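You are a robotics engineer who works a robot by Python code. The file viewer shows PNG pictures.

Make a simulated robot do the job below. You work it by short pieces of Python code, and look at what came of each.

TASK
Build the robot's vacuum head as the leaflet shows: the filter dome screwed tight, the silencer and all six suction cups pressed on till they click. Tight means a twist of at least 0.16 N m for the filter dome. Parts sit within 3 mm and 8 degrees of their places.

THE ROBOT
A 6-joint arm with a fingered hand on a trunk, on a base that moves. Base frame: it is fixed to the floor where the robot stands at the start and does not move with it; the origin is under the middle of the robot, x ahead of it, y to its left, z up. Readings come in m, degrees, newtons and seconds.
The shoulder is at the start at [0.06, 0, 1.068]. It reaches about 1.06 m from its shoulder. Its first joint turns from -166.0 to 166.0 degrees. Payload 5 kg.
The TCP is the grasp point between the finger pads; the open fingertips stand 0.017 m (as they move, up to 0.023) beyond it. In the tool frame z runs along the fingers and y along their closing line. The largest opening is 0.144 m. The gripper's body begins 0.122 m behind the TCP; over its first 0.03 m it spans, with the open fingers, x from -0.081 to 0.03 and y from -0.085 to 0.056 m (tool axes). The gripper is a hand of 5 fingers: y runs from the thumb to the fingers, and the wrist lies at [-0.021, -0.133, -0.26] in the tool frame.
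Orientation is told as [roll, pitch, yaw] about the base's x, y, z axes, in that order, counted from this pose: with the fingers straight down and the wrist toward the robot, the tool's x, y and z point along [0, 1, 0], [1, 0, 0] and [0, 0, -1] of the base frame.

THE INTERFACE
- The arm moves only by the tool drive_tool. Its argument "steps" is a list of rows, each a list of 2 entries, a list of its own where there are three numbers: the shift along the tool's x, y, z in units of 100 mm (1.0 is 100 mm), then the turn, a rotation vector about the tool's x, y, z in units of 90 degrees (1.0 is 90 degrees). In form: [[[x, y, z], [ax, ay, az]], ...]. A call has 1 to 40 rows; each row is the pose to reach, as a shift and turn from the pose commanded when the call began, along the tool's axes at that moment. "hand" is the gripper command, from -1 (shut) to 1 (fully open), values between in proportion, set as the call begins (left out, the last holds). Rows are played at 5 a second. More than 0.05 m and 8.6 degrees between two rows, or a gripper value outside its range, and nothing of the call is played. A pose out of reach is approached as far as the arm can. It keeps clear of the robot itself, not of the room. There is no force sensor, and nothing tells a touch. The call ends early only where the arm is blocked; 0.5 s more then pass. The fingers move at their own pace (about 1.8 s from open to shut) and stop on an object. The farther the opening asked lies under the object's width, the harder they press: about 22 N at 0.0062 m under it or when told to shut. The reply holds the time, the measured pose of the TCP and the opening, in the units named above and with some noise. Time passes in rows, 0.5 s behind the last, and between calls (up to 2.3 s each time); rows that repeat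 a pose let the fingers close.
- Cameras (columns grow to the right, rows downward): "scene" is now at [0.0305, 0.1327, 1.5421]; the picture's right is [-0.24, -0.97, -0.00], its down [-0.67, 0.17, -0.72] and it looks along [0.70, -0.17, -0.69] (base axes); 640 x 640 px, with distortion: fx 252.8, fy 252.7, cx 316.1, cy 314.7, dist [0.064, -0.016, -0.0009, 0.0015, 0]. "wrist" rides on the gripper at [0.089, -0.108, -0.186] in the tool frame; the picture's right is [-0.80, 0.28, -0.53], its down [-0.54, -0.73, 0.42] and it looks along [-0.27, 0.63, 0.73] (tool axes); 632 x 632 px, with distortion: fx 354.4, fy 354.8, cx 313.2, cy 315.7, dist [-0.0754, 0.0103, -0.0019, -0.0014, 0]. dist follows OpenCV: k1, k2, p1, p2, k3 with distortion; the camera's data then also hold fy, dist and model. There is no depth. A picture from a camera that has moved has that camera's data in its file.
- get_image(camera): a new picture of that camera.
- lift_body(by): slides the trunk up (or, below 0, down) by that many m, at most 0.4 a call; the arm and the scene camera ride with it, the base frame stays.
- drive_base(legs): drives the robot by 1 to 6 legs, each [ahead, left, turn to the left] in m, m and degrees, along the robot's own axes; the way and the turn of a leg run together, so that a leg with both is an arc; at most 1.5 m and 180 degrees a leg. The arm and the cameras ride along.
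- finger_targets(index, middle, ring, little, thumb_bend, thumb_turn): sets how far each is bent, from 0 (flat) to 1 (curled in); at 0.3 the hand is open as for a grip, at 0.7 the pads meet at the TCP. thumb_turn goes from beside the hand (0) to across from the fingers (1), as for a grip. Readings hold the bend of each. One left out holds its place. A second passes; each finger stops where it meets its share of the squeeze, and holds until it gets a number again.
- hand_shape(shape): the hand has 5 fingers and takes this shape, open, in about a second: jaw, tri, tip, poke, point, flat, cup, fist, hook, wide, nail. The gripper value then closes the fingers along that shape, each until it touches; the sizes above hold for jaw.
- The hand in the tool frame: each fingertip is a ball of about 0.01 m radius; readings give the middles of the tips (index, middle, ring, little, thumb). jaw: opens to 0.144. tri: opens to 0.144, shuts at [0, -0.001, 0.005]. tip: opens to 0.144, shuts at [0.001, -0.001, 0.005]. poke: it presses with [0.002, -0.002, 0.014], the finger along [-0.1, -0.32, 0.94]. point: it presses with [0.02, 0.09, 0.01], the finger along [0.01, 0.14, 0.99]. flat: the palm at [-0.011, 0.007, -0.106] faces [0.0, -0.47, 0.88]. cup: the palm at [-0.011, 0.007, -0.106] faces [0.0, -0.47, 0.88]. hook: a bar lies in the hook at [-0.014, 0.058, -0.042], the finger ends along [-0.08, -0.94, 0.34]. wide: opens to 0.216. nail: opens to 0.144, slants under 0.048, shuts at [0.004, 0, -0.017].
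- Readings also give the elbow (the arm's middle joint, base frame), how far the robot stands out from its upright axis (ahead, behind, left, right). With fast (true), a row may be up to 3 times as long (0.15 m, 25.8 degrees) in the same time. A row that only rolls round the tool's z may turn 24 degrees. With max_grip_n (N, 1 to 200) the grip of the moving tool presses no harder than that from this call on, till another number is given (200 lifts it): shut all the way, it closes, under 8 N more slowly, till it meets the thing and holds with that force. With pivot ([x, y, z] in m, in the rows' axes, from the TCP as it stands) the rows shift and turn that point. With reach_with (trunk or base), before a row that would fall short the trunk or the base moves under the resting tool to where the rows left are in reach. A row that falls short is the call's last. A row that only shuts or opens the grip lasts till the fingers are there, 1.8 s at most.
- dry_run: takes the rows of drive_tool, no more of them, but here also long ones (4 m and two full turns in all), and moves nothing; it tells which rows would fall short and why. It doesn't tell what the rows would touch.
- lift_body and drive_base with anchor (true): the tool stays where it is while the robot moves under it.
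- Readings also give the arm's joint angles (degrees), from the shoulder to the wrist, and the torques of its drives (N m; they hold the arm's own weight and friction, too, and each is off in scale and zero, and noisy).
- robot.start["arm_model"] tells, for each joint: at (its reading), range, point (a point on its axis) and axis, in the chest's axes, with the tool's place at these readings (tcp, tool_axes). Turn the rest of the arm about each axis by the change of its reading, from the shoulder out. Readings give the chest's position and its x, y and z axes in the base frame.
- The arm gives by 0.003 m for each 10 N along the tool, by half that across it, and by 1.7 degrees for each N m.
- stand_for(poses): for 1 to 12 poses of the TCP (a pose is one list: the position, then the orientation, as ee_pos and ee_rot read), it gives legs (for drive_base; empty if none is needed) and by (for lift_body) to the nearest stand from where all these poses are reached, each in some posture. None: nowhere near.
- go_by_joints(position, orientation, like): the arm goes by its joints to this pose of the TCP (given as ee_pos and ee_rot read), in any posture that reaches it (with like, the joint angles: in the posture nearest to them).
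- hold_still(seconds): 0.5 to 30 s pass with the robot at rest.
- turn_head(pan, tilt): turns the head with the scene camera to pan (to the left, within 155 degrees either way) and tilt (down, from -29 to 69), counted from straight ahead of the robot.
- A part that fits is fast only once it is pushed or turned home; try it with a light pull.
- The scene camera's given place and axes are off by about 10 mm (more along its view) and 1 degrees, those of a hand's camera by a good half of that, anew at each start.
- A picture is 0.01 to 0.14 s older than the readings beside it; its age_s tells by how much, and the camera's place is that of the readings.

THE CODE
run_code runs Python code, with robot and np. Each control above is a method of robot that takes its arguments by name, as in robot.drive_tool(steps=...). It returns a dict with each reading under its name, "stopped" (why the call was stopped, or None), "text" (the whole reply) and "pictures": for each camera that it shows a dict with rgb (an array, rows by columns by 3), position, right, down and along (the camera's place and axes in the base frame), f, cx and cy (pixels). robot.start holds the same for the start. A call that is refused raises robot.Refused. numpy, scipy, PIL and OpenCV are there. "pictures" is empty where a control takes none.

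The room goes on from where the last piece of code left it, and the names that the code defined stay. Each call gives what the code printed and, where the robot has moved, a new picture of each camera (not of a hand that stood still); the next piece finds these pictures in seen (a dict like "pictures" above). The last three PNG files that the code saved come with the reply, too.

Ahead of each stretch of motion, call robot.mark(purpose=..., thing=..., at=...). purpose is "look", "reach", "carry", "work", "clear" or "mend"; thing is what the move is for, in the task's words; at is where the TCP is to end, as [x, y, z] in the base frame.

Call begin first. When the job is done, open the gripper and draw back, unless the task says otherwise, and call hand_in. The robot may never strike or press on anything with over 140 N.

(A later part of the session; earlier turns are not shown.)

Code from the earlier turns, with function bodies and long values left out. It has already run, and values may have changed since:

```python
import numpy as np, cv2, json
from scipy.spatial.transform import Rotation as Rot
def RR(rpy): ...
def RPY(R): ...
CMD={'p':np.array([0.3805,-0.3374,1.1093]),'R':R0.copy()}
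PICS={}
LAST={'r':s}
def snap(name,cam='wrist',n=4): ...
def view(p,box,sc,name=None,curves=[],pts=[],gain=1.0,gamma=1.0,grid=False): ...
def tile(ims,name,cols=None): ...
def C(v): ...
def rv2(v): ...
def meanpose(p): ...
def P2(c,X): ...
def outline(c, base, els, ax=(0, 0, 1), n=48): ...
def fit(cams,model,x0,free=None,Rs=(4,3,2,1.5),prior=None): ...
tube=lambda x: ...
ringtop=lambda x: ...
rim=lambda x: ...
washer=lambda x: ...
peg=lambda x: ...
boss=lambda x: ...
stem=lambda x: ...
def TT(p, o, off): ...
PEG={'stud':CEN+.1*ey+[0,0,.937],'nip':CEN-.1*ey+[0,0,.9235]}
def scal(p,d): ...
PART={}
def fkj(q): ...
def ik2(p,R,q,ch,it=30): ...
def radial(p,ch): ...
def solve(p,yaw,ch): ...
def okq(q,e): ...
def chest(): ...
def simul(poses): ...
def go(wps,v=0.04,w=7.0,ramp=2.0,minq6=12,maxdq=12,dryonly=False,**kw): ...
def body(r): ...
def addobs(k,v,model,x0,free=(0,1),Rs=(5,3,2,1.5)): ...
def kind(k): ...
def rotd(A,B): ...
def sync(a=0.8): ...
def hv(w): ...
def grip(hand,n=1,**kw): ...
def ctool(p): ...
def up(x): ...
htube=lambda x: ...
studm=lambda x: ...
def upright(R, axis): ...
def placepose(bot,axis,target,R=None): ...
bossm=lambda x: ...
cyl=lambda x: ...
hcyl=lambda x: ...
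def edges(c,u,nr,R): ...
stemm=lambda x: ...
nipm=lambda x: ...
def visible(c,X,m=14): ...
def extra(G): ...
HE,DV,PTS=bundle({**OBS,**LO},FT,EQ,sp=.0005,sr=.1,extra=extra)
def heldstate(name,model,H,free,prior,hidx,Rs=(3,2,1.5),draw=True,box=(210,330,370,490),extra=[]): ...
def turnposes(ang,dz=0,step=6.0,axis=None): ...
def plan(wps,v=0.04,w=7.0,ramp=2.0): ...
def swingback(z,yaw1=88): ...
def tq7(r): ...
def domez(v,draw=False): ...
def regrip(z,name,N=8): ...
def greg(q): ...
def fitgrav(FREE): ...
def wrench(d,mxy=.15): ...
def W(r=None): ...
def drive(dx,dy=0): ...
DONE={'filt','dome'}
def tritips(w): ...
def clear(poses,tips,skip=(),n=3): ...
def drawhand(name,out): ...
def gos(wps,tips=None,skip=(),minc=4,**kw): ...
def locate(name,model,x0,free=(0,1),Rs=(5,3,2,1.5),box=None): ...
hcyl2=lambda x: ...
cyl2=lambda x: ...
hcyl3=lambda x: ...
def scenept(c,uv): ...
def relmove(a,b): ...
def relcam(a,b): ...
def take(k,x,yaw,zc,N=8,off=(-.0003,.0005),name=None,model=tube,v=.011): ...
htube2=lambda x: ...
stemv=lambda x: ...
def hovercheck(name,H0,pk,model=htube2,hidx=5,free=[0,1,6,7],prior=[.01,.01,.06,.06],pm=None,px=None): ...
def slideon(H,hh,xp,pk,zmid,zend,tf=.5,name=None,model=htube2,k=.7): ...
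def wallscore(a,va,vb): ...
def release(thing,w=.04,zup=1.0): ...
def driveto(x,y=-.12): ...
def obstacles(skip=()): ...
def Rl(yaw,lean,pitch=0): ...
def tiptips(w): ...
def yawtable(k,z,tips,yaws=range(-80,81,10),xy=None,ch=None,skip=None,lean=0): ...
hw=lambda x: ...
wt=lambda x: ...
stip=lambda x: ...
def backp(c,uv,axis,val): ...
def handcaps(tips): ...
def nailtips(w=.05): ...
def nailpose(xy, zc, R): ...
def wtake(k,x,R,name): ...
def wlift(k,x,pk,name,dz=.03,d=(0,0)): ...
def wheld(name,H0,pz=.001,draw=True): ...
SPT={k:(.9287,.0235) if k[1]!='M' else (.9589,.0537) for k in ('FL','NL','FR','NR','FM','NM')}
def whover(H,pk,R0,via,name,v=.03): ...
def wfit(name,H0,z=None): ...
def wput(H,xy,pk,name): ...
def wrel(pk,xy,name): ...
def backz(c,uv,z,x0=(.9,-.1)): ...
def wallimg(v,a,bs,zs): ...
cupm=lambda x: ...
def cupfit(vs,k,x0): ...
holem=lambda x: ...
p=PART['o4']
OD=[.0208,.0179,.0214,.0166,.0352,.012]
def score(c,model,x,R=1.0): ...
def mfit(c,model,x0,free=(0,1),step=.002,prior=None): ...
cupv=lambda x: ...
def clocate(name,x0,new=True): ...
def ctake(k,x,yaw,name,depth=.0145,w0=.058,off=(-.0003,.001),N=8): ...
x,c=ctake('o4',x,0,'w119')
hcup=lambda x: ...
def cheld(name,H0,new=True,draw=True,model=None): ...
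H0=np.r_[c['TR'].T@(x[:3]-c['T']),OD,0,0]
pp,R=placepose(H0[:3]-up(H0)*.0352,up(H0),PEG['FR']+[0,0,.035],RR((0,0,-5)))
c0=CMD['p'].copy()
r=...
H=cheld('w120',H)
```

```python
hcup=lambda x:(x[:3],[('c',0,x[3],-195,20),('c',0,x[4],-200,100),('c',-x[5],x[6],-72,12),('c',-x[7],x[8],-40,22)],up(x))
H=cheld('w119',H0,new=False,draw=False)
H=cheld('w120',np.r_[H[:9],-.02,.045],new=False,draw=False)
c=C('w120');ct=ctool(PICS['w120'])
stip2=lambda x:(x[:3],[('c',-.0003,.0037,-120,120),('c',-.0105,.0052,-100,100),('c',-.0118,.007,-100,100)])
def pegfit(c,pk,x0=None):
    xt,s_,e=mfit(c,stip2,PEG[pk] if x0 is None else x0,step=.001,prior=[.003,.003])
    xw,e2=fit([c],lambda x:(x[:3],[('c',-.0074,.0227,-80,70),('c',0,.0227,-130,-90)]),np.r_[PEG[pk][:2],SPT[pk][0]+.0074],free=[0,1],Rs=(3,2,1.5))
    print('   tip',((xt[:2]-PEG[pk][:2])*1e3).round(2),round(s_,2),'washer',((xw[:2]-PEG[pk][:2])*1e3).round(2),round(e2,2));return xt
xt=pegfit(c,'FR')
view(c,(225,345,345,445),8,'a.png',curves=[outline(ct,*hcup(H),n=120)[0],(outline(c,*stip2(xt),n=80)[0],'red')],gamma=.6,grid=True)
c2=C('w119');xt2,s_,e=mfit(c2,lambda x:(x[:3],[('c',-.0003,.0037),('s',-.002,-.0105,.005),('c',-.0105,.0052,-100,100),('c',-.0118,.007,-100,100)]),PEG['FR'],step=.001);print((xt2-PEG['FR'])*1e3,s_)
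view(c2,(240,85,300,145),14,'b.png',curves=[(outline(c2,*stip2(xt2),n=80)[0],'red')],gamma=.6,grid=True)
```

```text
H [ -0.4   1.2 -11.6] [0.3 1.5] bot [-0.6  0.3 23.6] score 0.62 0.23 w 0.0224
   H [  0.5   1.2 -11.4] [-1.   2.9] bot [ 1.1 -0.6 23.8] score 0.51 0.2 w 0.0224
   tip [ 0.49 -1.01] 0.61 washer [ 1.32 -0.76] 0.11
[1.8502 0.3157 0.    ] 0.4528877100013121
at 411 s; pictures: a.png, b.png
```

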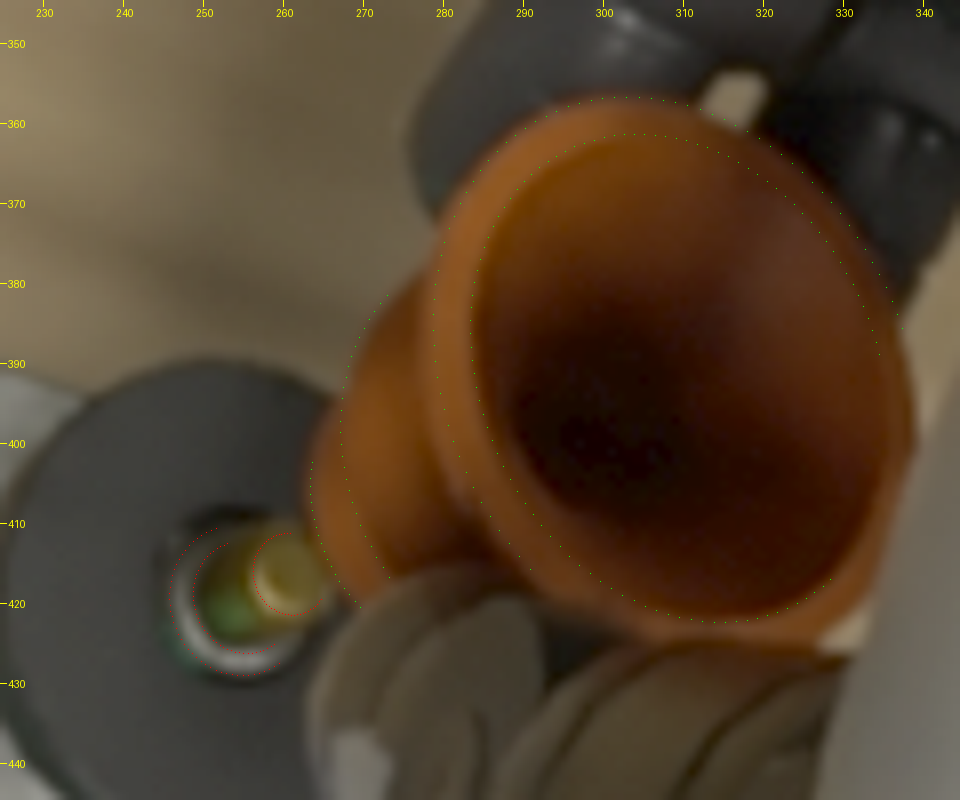

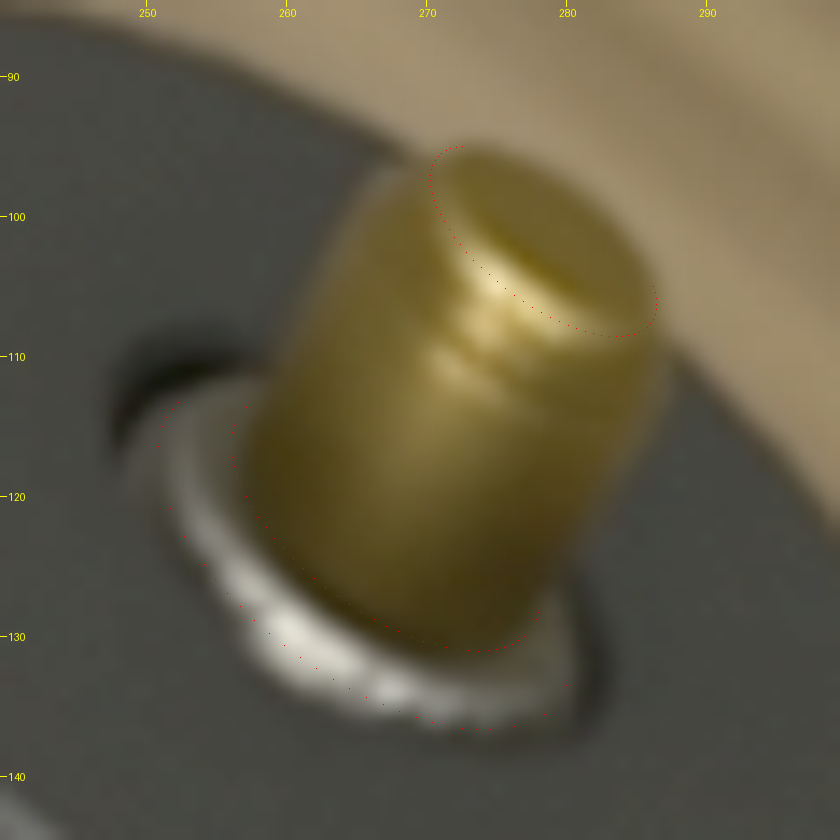

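```python
warc=lambda x:(x[:3],[('c',-.0074,.0227,-80,60),('c',0,.0227,-115,-90)])
def wfind(c,pk,x0=None):
    x0=np.r_[PEG[pk][:2],SPT[pk][0]+.0074] if x0 is None else x0
    return fit([c],warc,x0,free=[0,1],Rs=(4,3,2,1.5))[0]
def cline(H,xt,pk,prev,name,tf=.9,model=None):
    cp=C(prev);dw=xt[:2]-wfind(cp,pk)[:2];bot=H[:3]-up(H)*H[7]
    pp,R=placepose(bot,up(H[-2:]*tf),np.r_[xt[:2],PEG[pk][2]+.004])
    r=go([(pp,R,.008)],ramp=1.5);W()
    H2=cheld(name,H,draw=False,model=model);c=C(name);xw=wfind(c,pk);peg=xw[:2]+dw
    b=c['T']+c['TR']@bot;off=b[:2]-peg
    print('   foot',(b*1e3).round(1),'peg',(peg*1e3).round(1),'off',(off*1e3).round(2),'lean',np.degrees((c['TR']@up(H))[:2]).round(1))
    try:
        c2=relcam(prev,name);b2=c2['T']+c2['TR']@bot;off2=b2[:2]-xt[:2];print('   by flow',(b2*1e3).round(1),'off',(off2*1e3).round(2));DV.pop(name)
    except Exception as e_: print(e_);off2=off
    view(c,(215,335,355,465),6,'a.png',curves=[outline(ctool(PICS[name]),*(model or hcup)(H2),n=120)[0],(outline(c,*warc(xw),n=80)[0],'red')],gamma=.6,grid=True)
    return b,off,off2
H=np.r_[.0004,.0014,-.011,OD,-.018,.049]
b,off,off2=cline(H,xt,'FR','w120','w121')
```

```text
t 412.7 pos [ 0.7115 -0.4073  0.9793] rot [-0.6, -2.5, -5.3] | err mm [1.  1.  1.7] deg [ 0.33 -0.   -0.39] | w 0.0232 stopped None
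   q [37.5, 6.1, 0.0, 98.4, 14.8, 51.3, -60.9] tq [1.08, -23.65, 1.31, -18.74, 1.46, -0.82, -0.07] base [0.1236, -0.1222, 0.4] chest z 0.9516
   F [-0.6 -0.2  0.9] M [ 0.07 -0.05  0.14]
   H [  0.1   1.3 -11.1] [-3.4  3.4] bot [ 2.2 -0.8 23.9] score 0.56 0.18 w 0.0232
   foot [ 711.8 -406.6  955.3] peg [ 711.6 -406.5] off [ 0.21 -0.17] lean [ 0.3 -0.4]
   by flow [ 712.1 -408.4  955.9] off [ 0.76 -0.72]
at 413 s; pictures: scene, wrist, a.png
```

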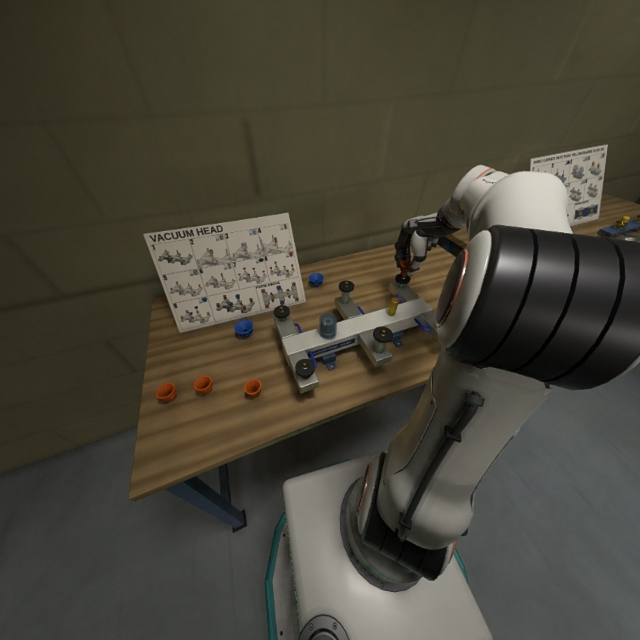

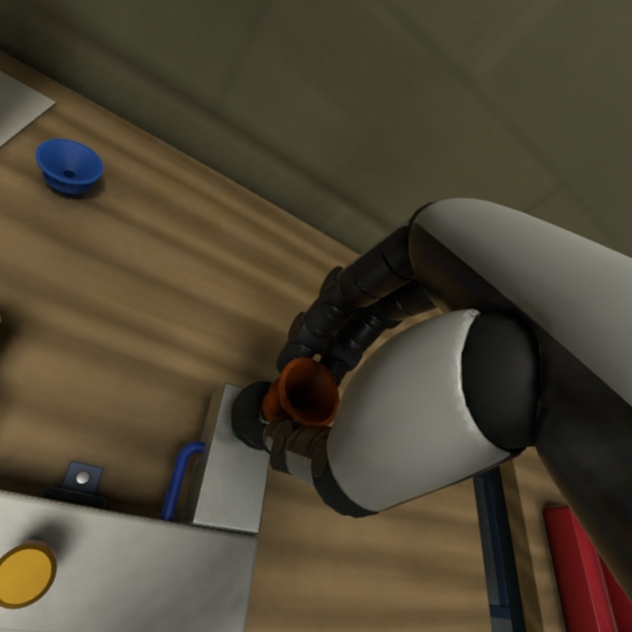

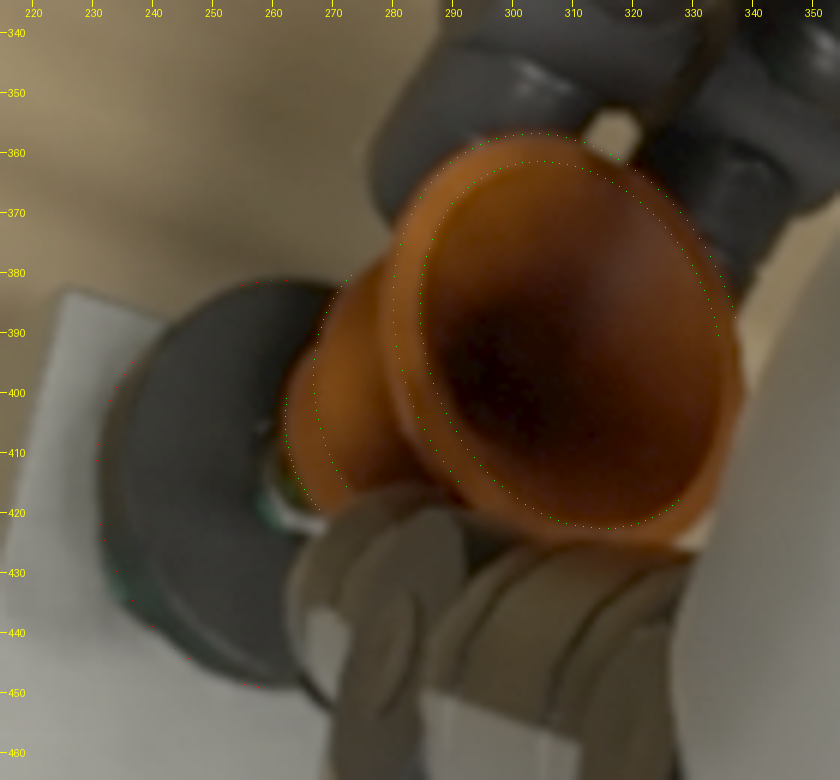

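```python
H=np.r_[.0001,.0013,-.011,OD,np.tan(np.radians([-3.4,3.3]))];bot=H[:3]-up(H)*H[7]
foot=CMD['p']+CMD['R']@bot;tgt=foot+[0,-.0008,-.002]
pp,R=placepose(bot,up(H[-2:]*.9),tgt)
r=go([(pp,R,.003),(pp+[0,0,-.0135],R,.004)],ramp=1.2,w=2.5);w=W()
def cstate(name,H,pk,model=None):
    H2=cheld(name,H,draw=False,model=model);c=C(name);b=c['T']+c['TR']@(H2[:3]-up(H2)*H2[7]);top=c['T']+c['TR']@H2[:3]
    print('   foot',(b*1e3).round(1),'off',((b[:2]-PEG[pk][:2])*1e3).round(1),'under tip',round((PEG[pk][2]-b[2])*1e3,1),'lean',np.degrees((c['TR']@up(H2))[:2]).round(1),'T-cmd',((c['T']-CMD['p'])*1e3).round(1))
    view(c,(215,335,355,465),6,'a.png',curves=[outline(ctool(PICS[name]),*(model or hcup)(H2),n=120)[0]],gamma=.6,grid=True);return H2,b
H,b=cstate('w122',H,'FR')
```

```text
t 414.2 pos [ 0.7104 -0.4067  0.9647] rot [-2.8, -3.2, -5.1] | err mm [0.  1.4 2.6] deg [ 0.24 -0.26 -0.29] | w 0.0232 stopped None
   q [36.7, 5.1, 0.0, 101.7, 16.2, 46.3, -60.9] tq [1.05, -20.74, 1.24, -17.11, 0.95, -1.38, -0.04] base [0.1236, -0.1221, 0.4] chest z 0.9517
   F [ 1.6 -1.6 -3.8] M [-0.05 -0.   -0.07]
   H [ -0.2   1.4 -11.2] [-3.4  4.2] bot [ 1.9 -1.2 23.9] score 0.61 0.2 w 0.0232
   foot [ 710.  -405.7  941. ] off [-0.8  1. ] under tip 8.4 lean [ 1.  -0.7] T-cmd [-0.6  1.8  2.9]
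at 414 s; pictures: scene, wrist, a.png
```

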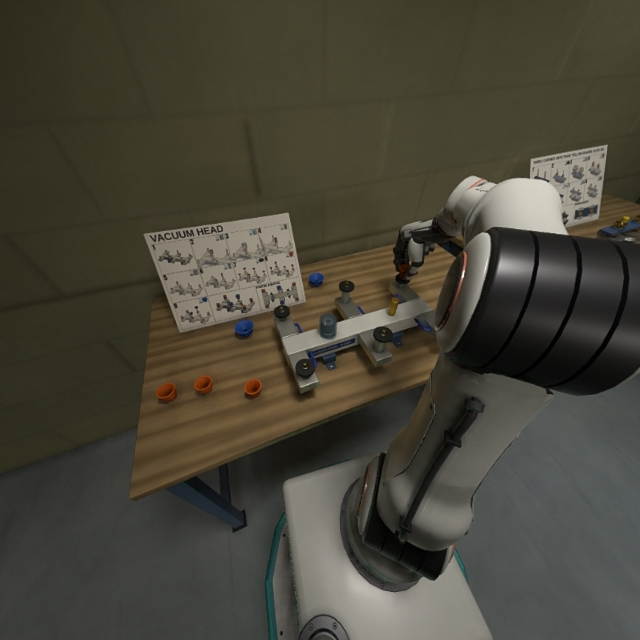

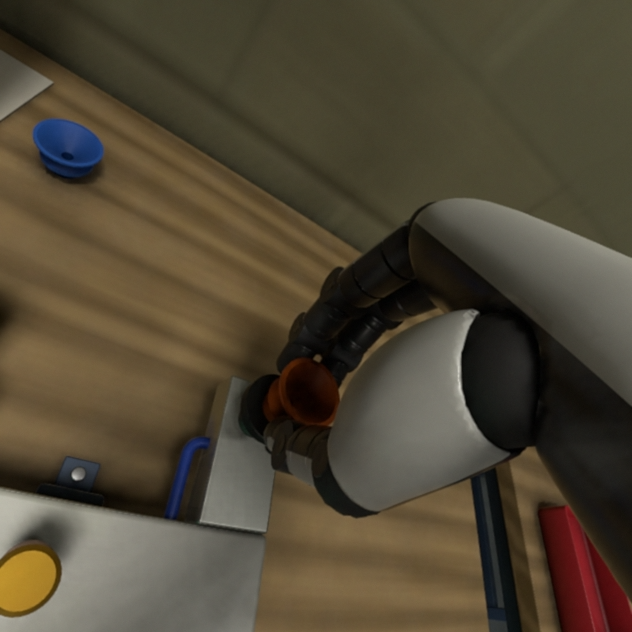

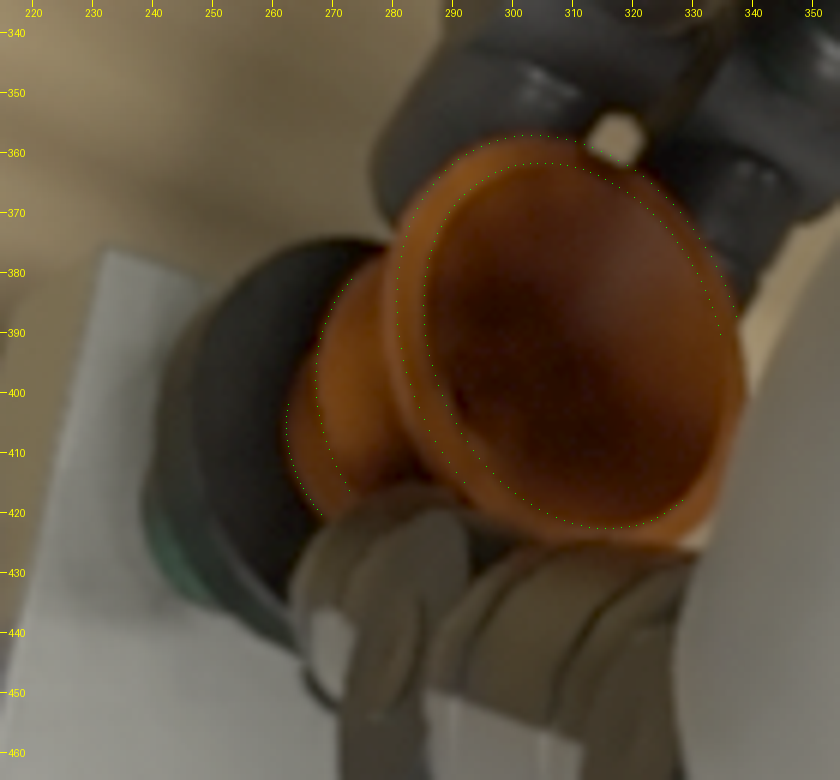

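```python
robot.mark(purpose='work',thing='orange suction cup',at=list(CMD['p']-[0,0,.003]))
P0=CMD['p'].copy()
r=go([(P0+[0,0,-.007],None,.003)],ramp=1.2);w=W();H,b=cstate('w123',H,'FR');print('   flow',relmove('w122','w123'),r['fingertips'][0],r['fingertips'][4])
if w[2]>-24:
    r=go([(P0+[0,0,-.0135],None,.003)],ramp=1.2);w=W();H,b=cstate('w124',H,'FR');print('   flow',relmove('w122','w124'),r['fingertips'][0],r['fingertips'][4])
```

```text
t 415.1 pos [ 0.7098 -0.4075  0.9639] rot [-2.9, -3.4, -5.2] | err mm [-0.6  0.6  8.8] deg [ 0.12 -0.45 -0.4 ] | w 0.0234 stopped None
   q [36.7, 5.2, 0.0, 101.9, 16.6, 45.8, -61.1] tq [0.42, -14.84, 1.57, -11.92, 0.47, -0.86, -0.16] base [0.1236, -0.1221, 0.4] chest z 0.9519
   F [  3.2  -1.3 -14. ] M [-0.03 -0.05  0.01]
   H [ -0.3   1.2 -11.8] [-3.6  4.2] bot [ 1.9 -1.3 23.2] score 0.62 0.19 w 0.0234
   foot [ 709.9 -406.3  940.4] off [-1.   0.4] under tip 9.0 lean [ 0.6 -0.8] T-cmd [-0.7  1.1  8.6]
   flow (array([ 0.22,  0.18, -0.46]), array([-0.11, -0.15, -0.02]), 79, 0.16) [0.012, 0.0208, 0.0066] [0.0006, -0.0242, 0.0044]
t 416.1 pos [ 0.7101 -0.4075  0.9627] rot [-3.0, -3.8, -5.1] | err mm [-0.3  0.6 14.1] deg [-0.01 -0.84 -0.3 ] | w 0.0243 stopped None
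   q [36.8, 5.2, 0.0, 102.2, 17.3, 45.2, -61.6] tq [1.85, -8.52, 1.19, -7.38, -0.55, -0.58, -0.3] base [0.1236, -0.1222, 0.4] chest z 0.9525
   F [  2.5  -3.1 -23.5] M [ 0.08 -0.04 -0.  ]
   H [ -0.1   1.  -13.1] [-3.9  4.2] bot [ 2.3 -1.6 21.9] score 0.64 0.22 w 0.0243
   foot [ 709.5 -406.2  940.5] off [-1.3  0.5] under tip 8.9 lean [ 0.4 -0.9] T-cmd [-0.8  0.8 14. ]
   flow (array([ 0.6 , -0.36, -1.73]), array([-0.21, -0.43, -0.  ]), 78, 0.24) [0.0135, 0.0202, 0.0051] [0.0003, -0.0243, 0.0038]
at 416 s; pictures: scene, wrist, a.png
```

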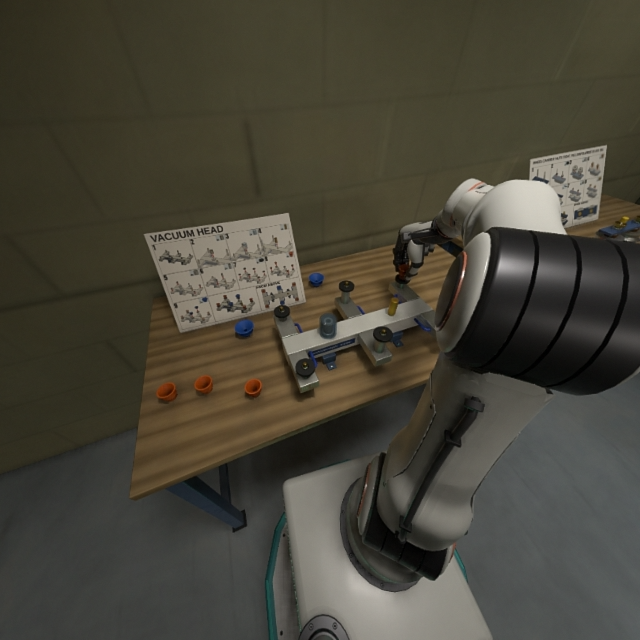

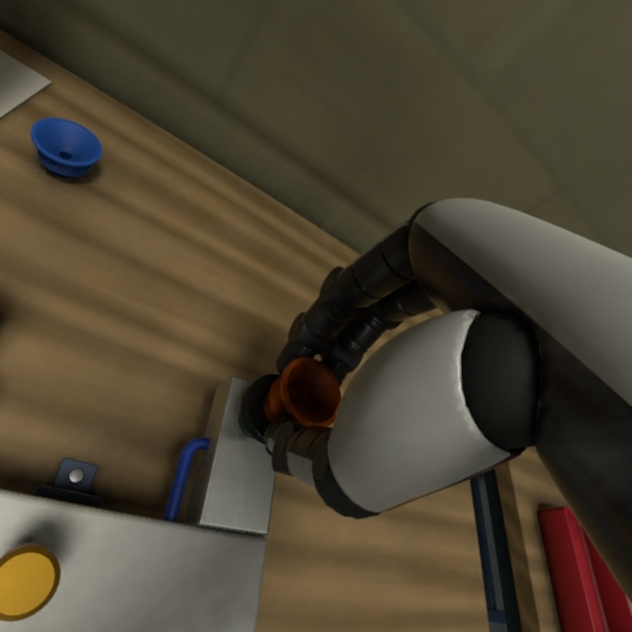

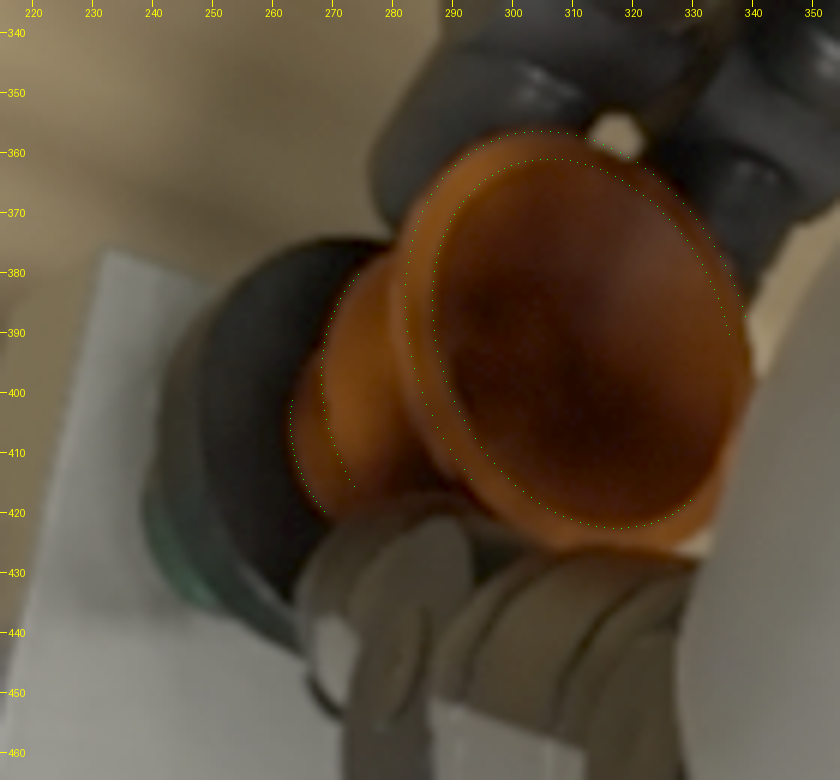

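```python
r=go([(P0+[0,0,-.018],None,.003)],ramp=1.2);w=W();H,b=cstate('w125',H,'FR');print('   flow',relmove('w122','w125'),r['fingertips'][0],r['fingertips'][4])
```

```text
t 417.0 pos [ 0.7104 -0.4086  0.9533] rot [-3.1, -3.2, -5.1] | err mm [ 0.  -0.5  9.2] deg [-0.06 -0.23 -0.31] | w 0.0239 stopped None
   q [36.7, 5.8, 0.0, 102.7, 17.4, 44.5, -61.7] tq [-0.82, -15.57, 1.14, -11.94, 1.08, -0.34, -0.1] base [0.1236, -0.1223, 0.3] chest z 0.9508
   F [  3.8   1.  -13.1] M [ 0.03 -0.11  0.15]
   H [ -0.4   1.5 -13.2] [-5.5  6.3] bot [ 3.  -2.3 21.6] score 0.33 0.06 w 0.0239
   foot [ 709.3 -406.9  931.1] off [-1.5 -0.2] under tip 18.3 lean [ 2.8 -2.6] T-cmd [-0.1 -0.6  8.9]
   flow (array([  0.79,  -2.91, -13.39]), array([-0.1 ,  0.16,  0.05]), 74, 0.48) [0.012, 0.0201, 0.0048] [-0.0018, -0.0211, 0.0035]
at 417 s; pictures: scene, wrist, a.png
```

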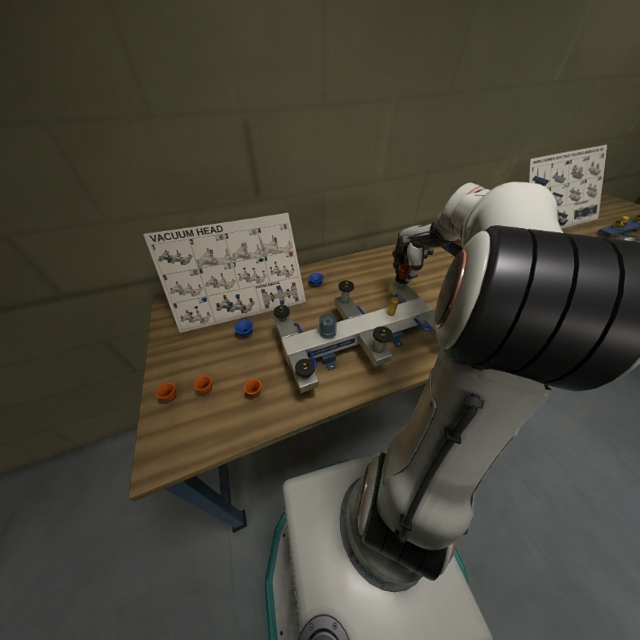

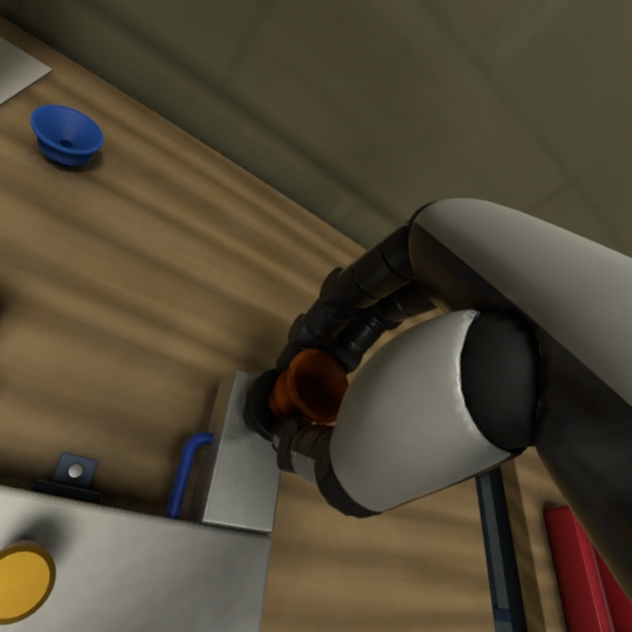

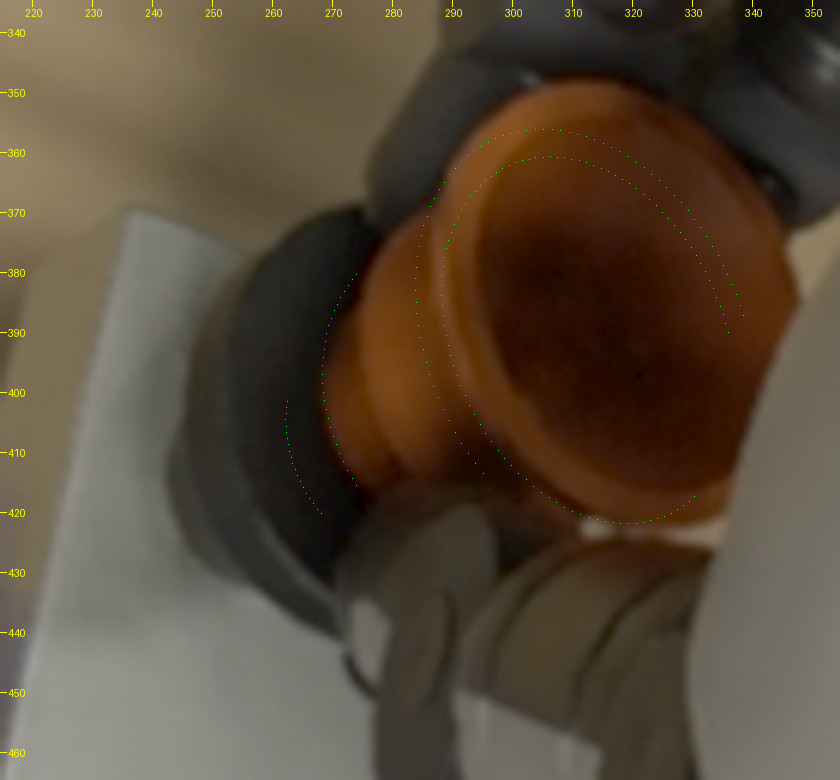

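```python
wcup=lambda x:(x[:3],[('c',0,x[3],-170,20),('c',0,x[4],-180,80),('c',-x[5],x[6],-60,12),('c',-x[7],x[8],-35,15)])
def cupworld(name,pk,dims,z0,new=False):
    if new: snap(name,n=8)
    c=C(name);best=None
    for dz in (-.003,0,.003,.006):
        y,s_,e=mfit(c,wcup,np.r_[PEG[pk][:2],z0+dz,dims],free=[0,1,2],step=.001,prior=[.002,.002,.005])
        if best is None or s_>best[1]: best=(y,s_)
    y=best[0];xw=wfind(c,pk);print('   cup top',(y[:3]*1e3).round(1),'off',((y[:2]-PEG[pk][:2])*1e3).round(1),'score',round(best[1],2),'washer off',((xw[:2]-PEG[pk][:2])*1e3).round(1))
    return y,view(c,(225,335,365,465),4,curves=[outline(c,*wcup(y),n=120)[0],(outline(c,*warc(xw),n=80)[0],'red')],gamma=.6,grid=True)
y0,i0=cupworld('w124','FR',OD,.974);y1,i1=cupworld('w125','FR',OD,.974)
r=go([(CMD['p']+[0,0,.0125],None,.004)],ramp=1.2);w=W();print(r['fingertips'][0],r['fingertips'][4])
y2,i2=cupworld('w126','FR',OD,.974,new=True);print(relmove('w125','w126'));tile([i0,i1,i2],'a.png')
```

```text
cup top [ 710.  -407.   975.4] off [-0.8 -0.3] score 0.62 washer off [ 0.  -0.7]
   cup top [ 710.8 -406.4  975.8] off [0.  0.3] score 0.62 washer off [ 0.3 -0.4]
t 418.5 pos [ 0.7101 -0.4086  0.9574] rot [-3.1, -2.7, -5.1] | err mm [-0.3 -0.5  0.8] deg [-0.02  0.27 -0.31] | w 0.021 stopped None
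   q [36.6, 5.6, 0.0, 102.1, 16.3, 45.5, -61.0] tq [-0.76, -22.19, 1.14, -19.06, 1.71, -0.46, 0.18] base [0.1236, -0.1221, 0.4] chest z 0.9516
   F [1.4 1.9 0.3] M [0.06 0.09 0.02]
[0.0111, 0.0199, 0.0057] [-0.0009, -0.0182, 0.0011]
   cup top [ 712.9 -407.   980. ] off [ 2.1 -0.3] score 0.35 washer off [ 2.7 -1.5]
(array([-0.09,  0.89,  3.73]), array([ 0.13,  0.31, -0.05]), 81, 0.37)
at 418 s; pictures: scene, wrist, a.png
```

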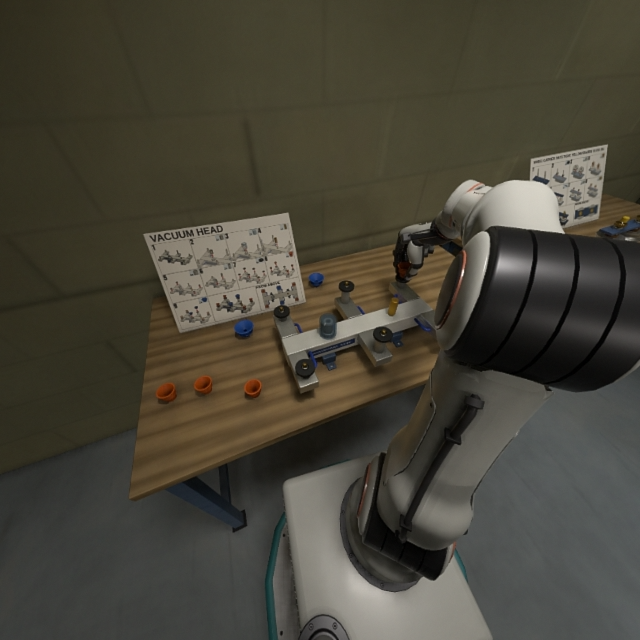

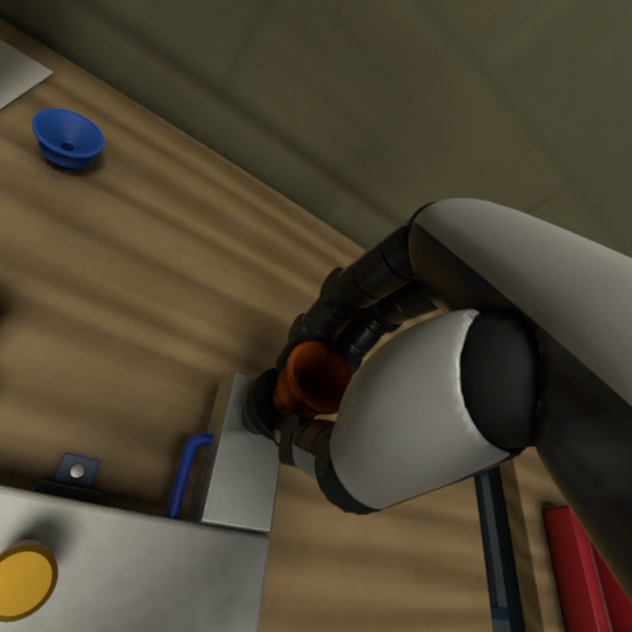

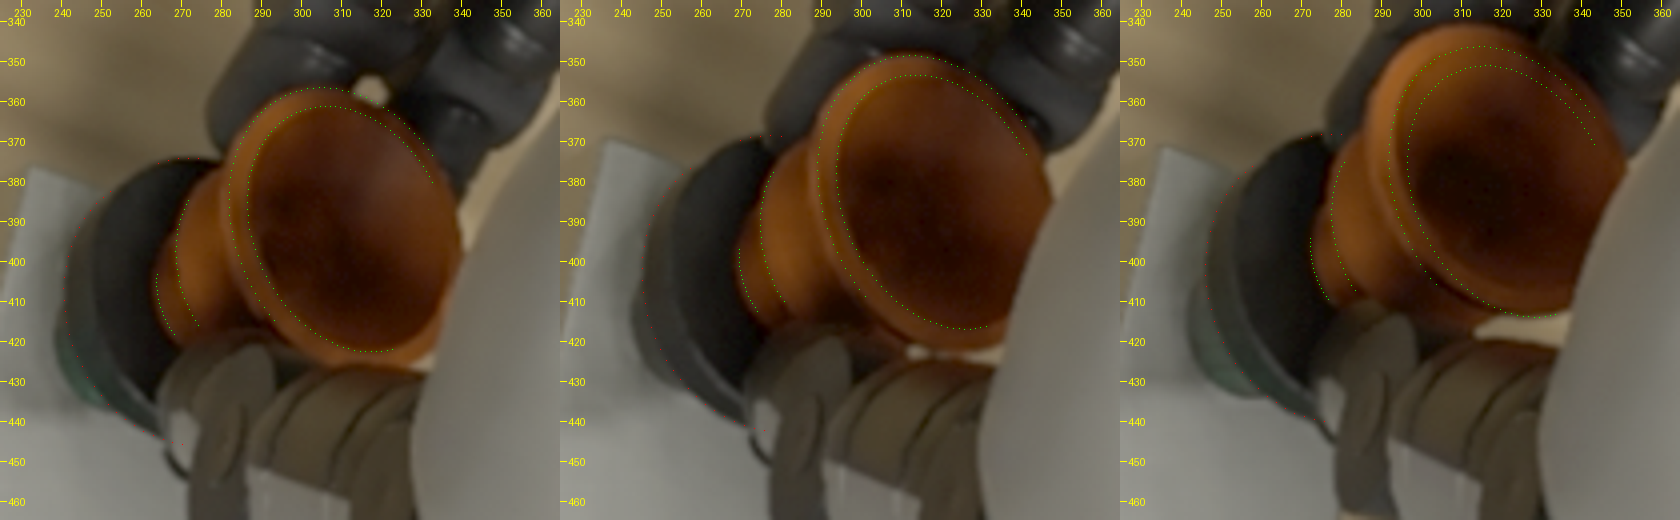

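```python
s=snap('s126',cam='scene',n=10)
ims=[view(C(v),(225,345,325,455),6,gamma=.5,grid=True) for v in ('w125','w126')]+[view(s,(378,240,428,295),12,gamma=.6,grid=True)]
tile(ims,'a.png');print(LAST['r']['fingertips'],LAST['r']['bend'],PICS['w125']['rd']['bend'],PICS['w124']['rd']['bend'])
```

```text
[[0.0111, 0.0199, 0.0057], [-0.0135, 0.0137, 0.0034], [-0.0347, -0.0065, -0.0931], [-0.0517, -0.0069, -0.1001], [-0.0009, -0.0182, 0.0011]] [0.64, 0.7, 1.0, 1.0, 0.64, 1.0] [0.65, 0.67, 1.0, 1.0, 0.63, 1.0] [0.64, 0.67, 1.0, 1.0, 0.62, 1.0]
at 418 s; pictures: a.png
```

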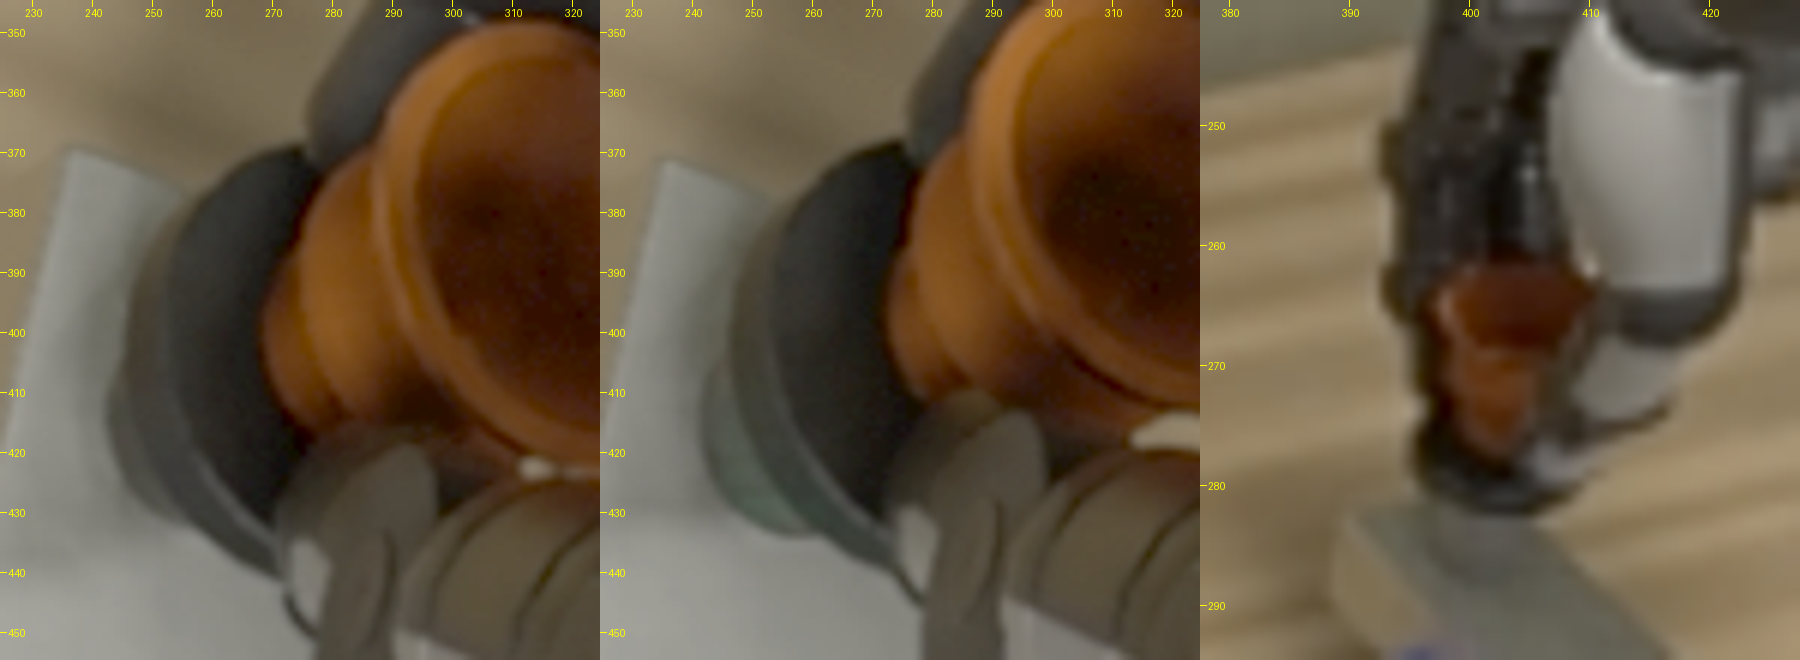

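```python
ct=ctool(PICS['w126']);c=C('w126');best=[]
hc2=lambda x:(x[:3],[('c',0,x[3],-170,30),('c',0,x[4],-180,80),('c',-x[5],x[6],-55,5),('c',-x[7],x[8],-35,15)],up(x))
for z in (-.021,-.024,-.027):
    for ty in (.03,.1,.17):
        y,s_,e=mfit(ct,hc2,np.r_[.001,.006,z,OD,-.02,ty],free=[0,1,2,9,10],prior=[.005,.005,.003,.1,.1]);best.append((s_,y))
best.sort(key=lambda a:-a[0])
for s_,y in best[:4]: print(round(s_,2),(y[:3]*1e3).round(1),np.degrees(y[-2:]).round(1),'foot',((c['T']+c['TR']@(y[:3]-up(y)*y[7]))*1e3).round(1),'lean',np.degrees((c['TR']@up(y))[:2]).round(1))
Hc=best[0][1]
i0=view(ct,(245,325,365,445),6,curves=[outline(ct,*hc2(Hc),n=120)[0]],gamma=.6,grid=True)
tipm=lambda x:(x[:3],[('c',0,x[3],100,260),('s',-.004,-x[4]+.001,.005),('c',-x[4],.005,-80,80)])
c2=C('w119')
y,s_,e=mfit(c2,tipm,np.r_[PEG['FR']+[.001,0,0],.0035,.012],free=[0,1,4],step=.001,prior=[.003,.003,.003]);print((y*1e3).round(1),s_)
i1=view(c2,(240,85,300,145),12,curves=[(outline(c2,*tipm(y),n=80)[0],'red')],gamma=.6,grid=True);tile([i0,i1],'a.png')
```

```text
0.62 [  4.1   4.2 -26.9] [1.5 4.8] foot [ 711.8 -405.4  949. ] lean [2.4 4.3]
0.62 [  4.2   4.  -27.1] [1.5 5. ] foot [ 711.6 -405.2  949.2] lean [2.5 4.3]
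0.61 [  4.2   4.1 -26.9] [1.4 4.8] foot [ 711.8 -405.3  949.1] lean [2.4 4.3]
0.61 [  4.2   4.  -27.2] [1.5 5. ] foot [ 711.5 -405.2  949.3] lean [2.6 4.3]
[ 712.3 -406.4  949.4    3.5   11.4] 0.7812854546676739
at 418 s; pictures: a.png
```

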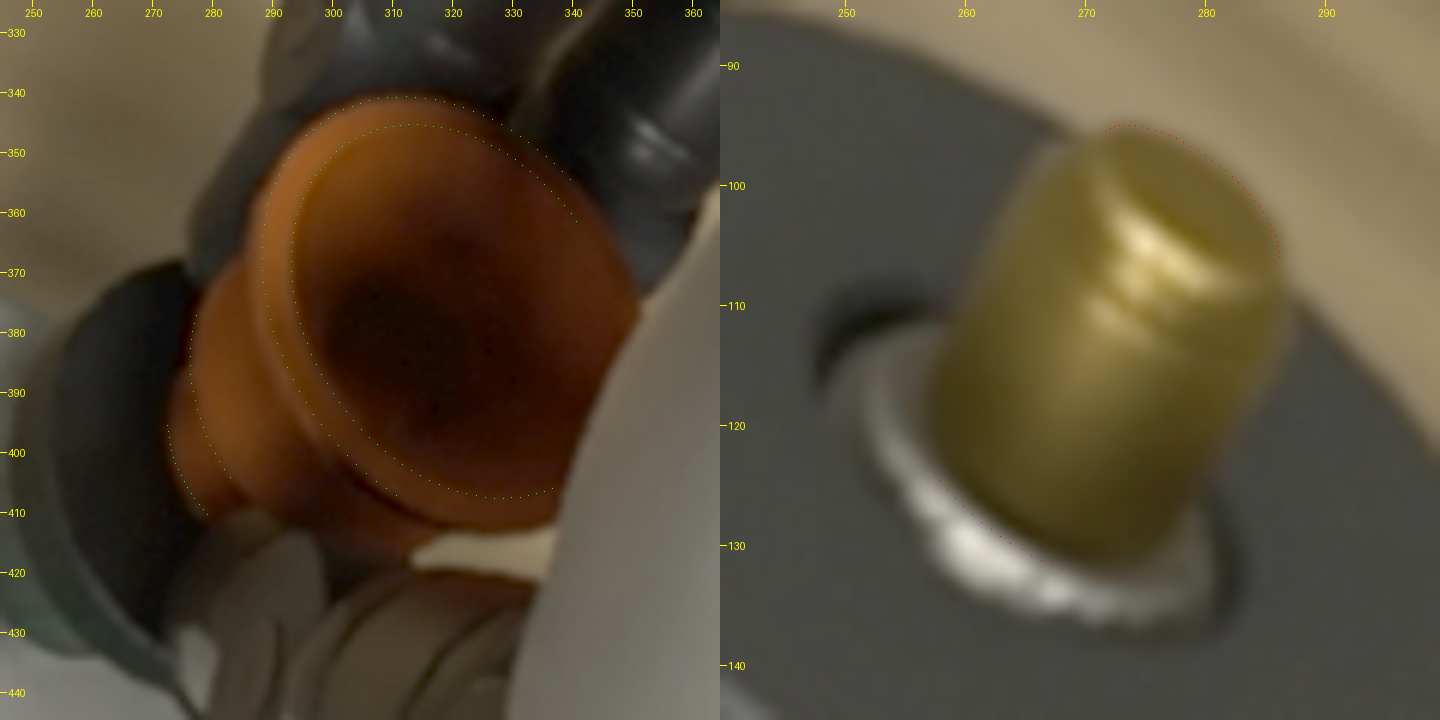

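```python
robot.mark(purpose='mend',thing='orange suction cup',at=list(CMD['p']-[0,0,.006]))
H=Hc.copy();bot=H[:3]-up(H)*H[7];foot=CMD['p']+CMD['R']@bot
pp,R=placepose(bot,up(H[-2:]),foot+[-.0008,-.0016,0])
R=rv2(.85*Rot.from_matrix(R@CMD['R'].T).as_rotvec())@CMD['R'];pp=foot+[-.0008,-.0016,0]-R@bot;print(RPY(R),pp-CMD['p'])
r=go([(pp,R,.003),(pp+[0,0,-.006],R,.003)],ramp=1.2,w=2.0);w=W()
H,b=cstate('w127',H,'FR',model=hc2);print(relmove('w125','w127'))
```

```text
[ 0.7766 -4.5116 -5.0438] [-0.0011 -0.0021 -0.0003]
t 420.2 pos [ 0.7089 -0.4103  0.9535] rot [1.0, -4.5, -5.2] | err mm [-0.4 -0.   3.1] deg [ 0.22 -0.01 -0.14] | w 0.021 stopped None
   q [39.2, 6.6, 0.0, 102.3, 23.1, 47.6, -67.0] tq [-0.29, -21.52, 1.54, -17.89, 1.46, -0.6, 0.05] base [0.1236, -0.1221, 0.4] chest z 0.9517
   F [ 1.9  0.3 -2.2] M [-0.06  0.12 -0.03]
   H [  5.    2.9 -29.7] [0.6 4.9] bot [ 4.7 -0.1  5.4] score 0.53 0.14 w 0.021
   foot [ 710.1 -405.3  948.9] off [-0.7  1.4] under tip 0.5 lean [ 0.3 -0.4] T-cmd [-0.   0.3  3.8]
(array([-1.47, -0.85, -1.51]), array([ 4.08, -1.99,  0.07]), 76, 2.0)
at 420 s; pictures: scene, wrist, a.png
```

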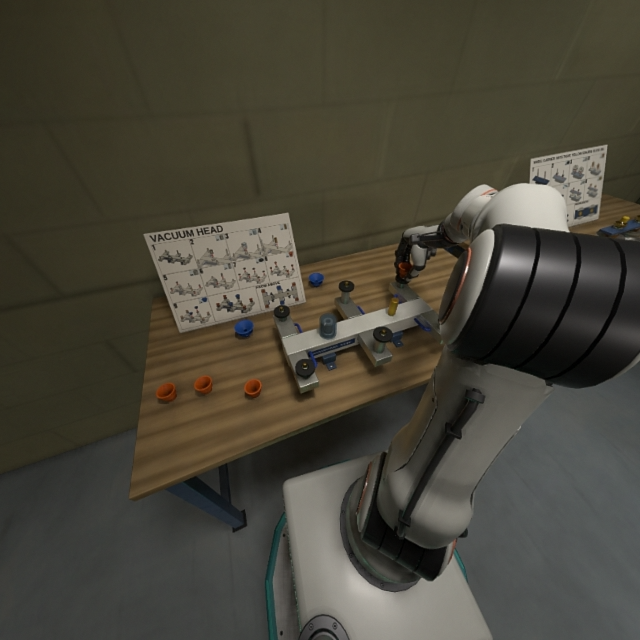

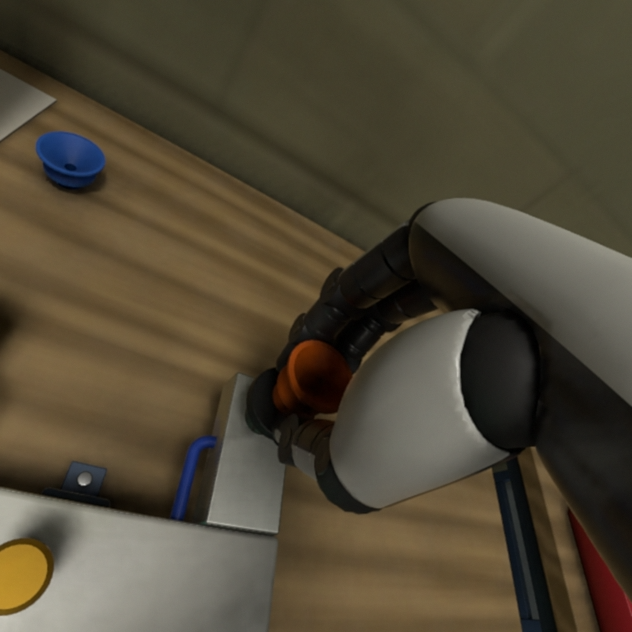

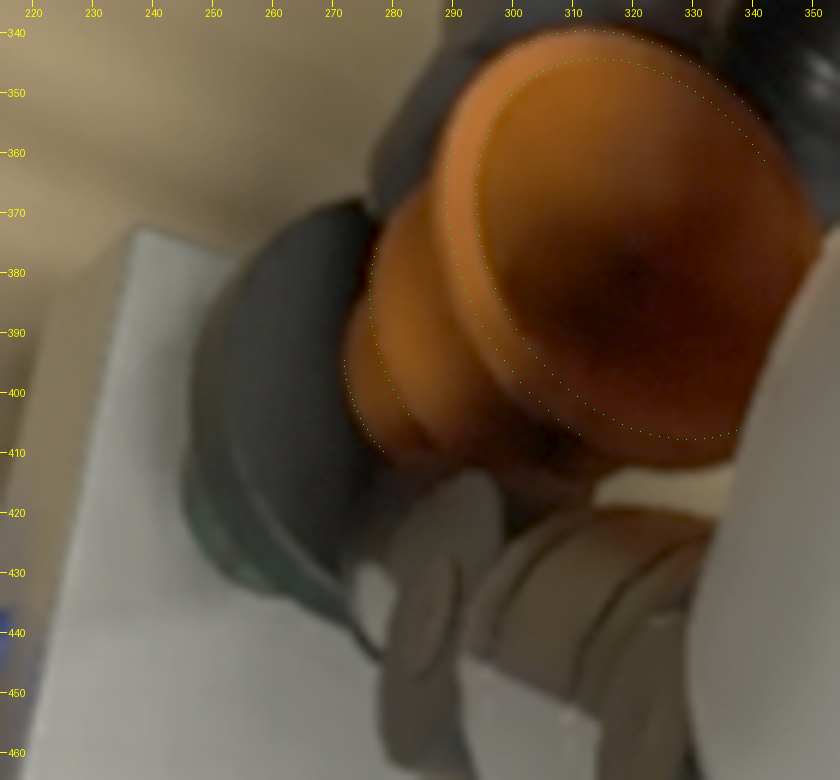

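```python
r=go([(CMD['p']+[-.0006,0,-.002],None,.003)],ramp=1.0);w=W();H,b=cstate('w128',H,'FR',model=hc2)
if w[2]>-9:
    r=grip(hv(.056));W();sync()
    y,i0=cupworld('w129','FR',OD,.974,new=True);i0.save('b.png')
```

```text
t 420.8 pos [ 0.7068 -0.4103  0.9528] rot [0.9, -4.5, -5.2] | err mm [-1.9 -0.   4.4] deg [ 0.12  0.   -0.15] | w 0.0197 stopped None
   q [39.2, 6.5, 0.0, 102.4, 23.2, 47.4, -67.1] tq [-0.98, -18.44, 1.25, -15.18, 1.37, -0.46, 0.06] base [0.1236, -0.1222, 0.4] chest z 0.9517
   F [ 3.8  0.8 -7.8] M [-0.05  0.06 -0.08]
   H [  6.1   2.2 -30.1] [0.8 3.1] bot [5.6 0.2 5.1] score 0.27 0.04 w 0.0197
   foot [ 708.9 -404.7  948.6] off [-1.9  2. ] under tip 0.8 lean [-1.4  0. ] T-cmd [-1.  -0.   5.2]
t 422.1 pos [ 0.7096 -0.4093  0.9501] rot [1.0, -4.5, -5.2] | err mm [0.9 1.  1.7] deg [ 0.22 -0.01 -0.14] | w 0.0576 stopped None
   q [39.2, 6.7, 0.0, 102.7, 23.6, 47.0, -67.3] tq [0.73, -23.32, 1.25, -18.31, 1.62, -0.49, -0.09] base [0.1236, -0.1221, 0.4] chest z 0.9516
   tips [[0.012, 0.0387, 0.0062], [-0.0121, 0.0385, 0.0049], [-0.0002, -0.04, 0.0041]]
   F [-0.3  0.   0.5] M [ 0.05 -0.03  0.18]
   cup top [ 710.4 -405.9  977.8] off [-0.4  0.8] score 0.5 washer off [ 1.2 -0.2]
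at 422 s; pictures: scene, wrist, a.png, b.png
```

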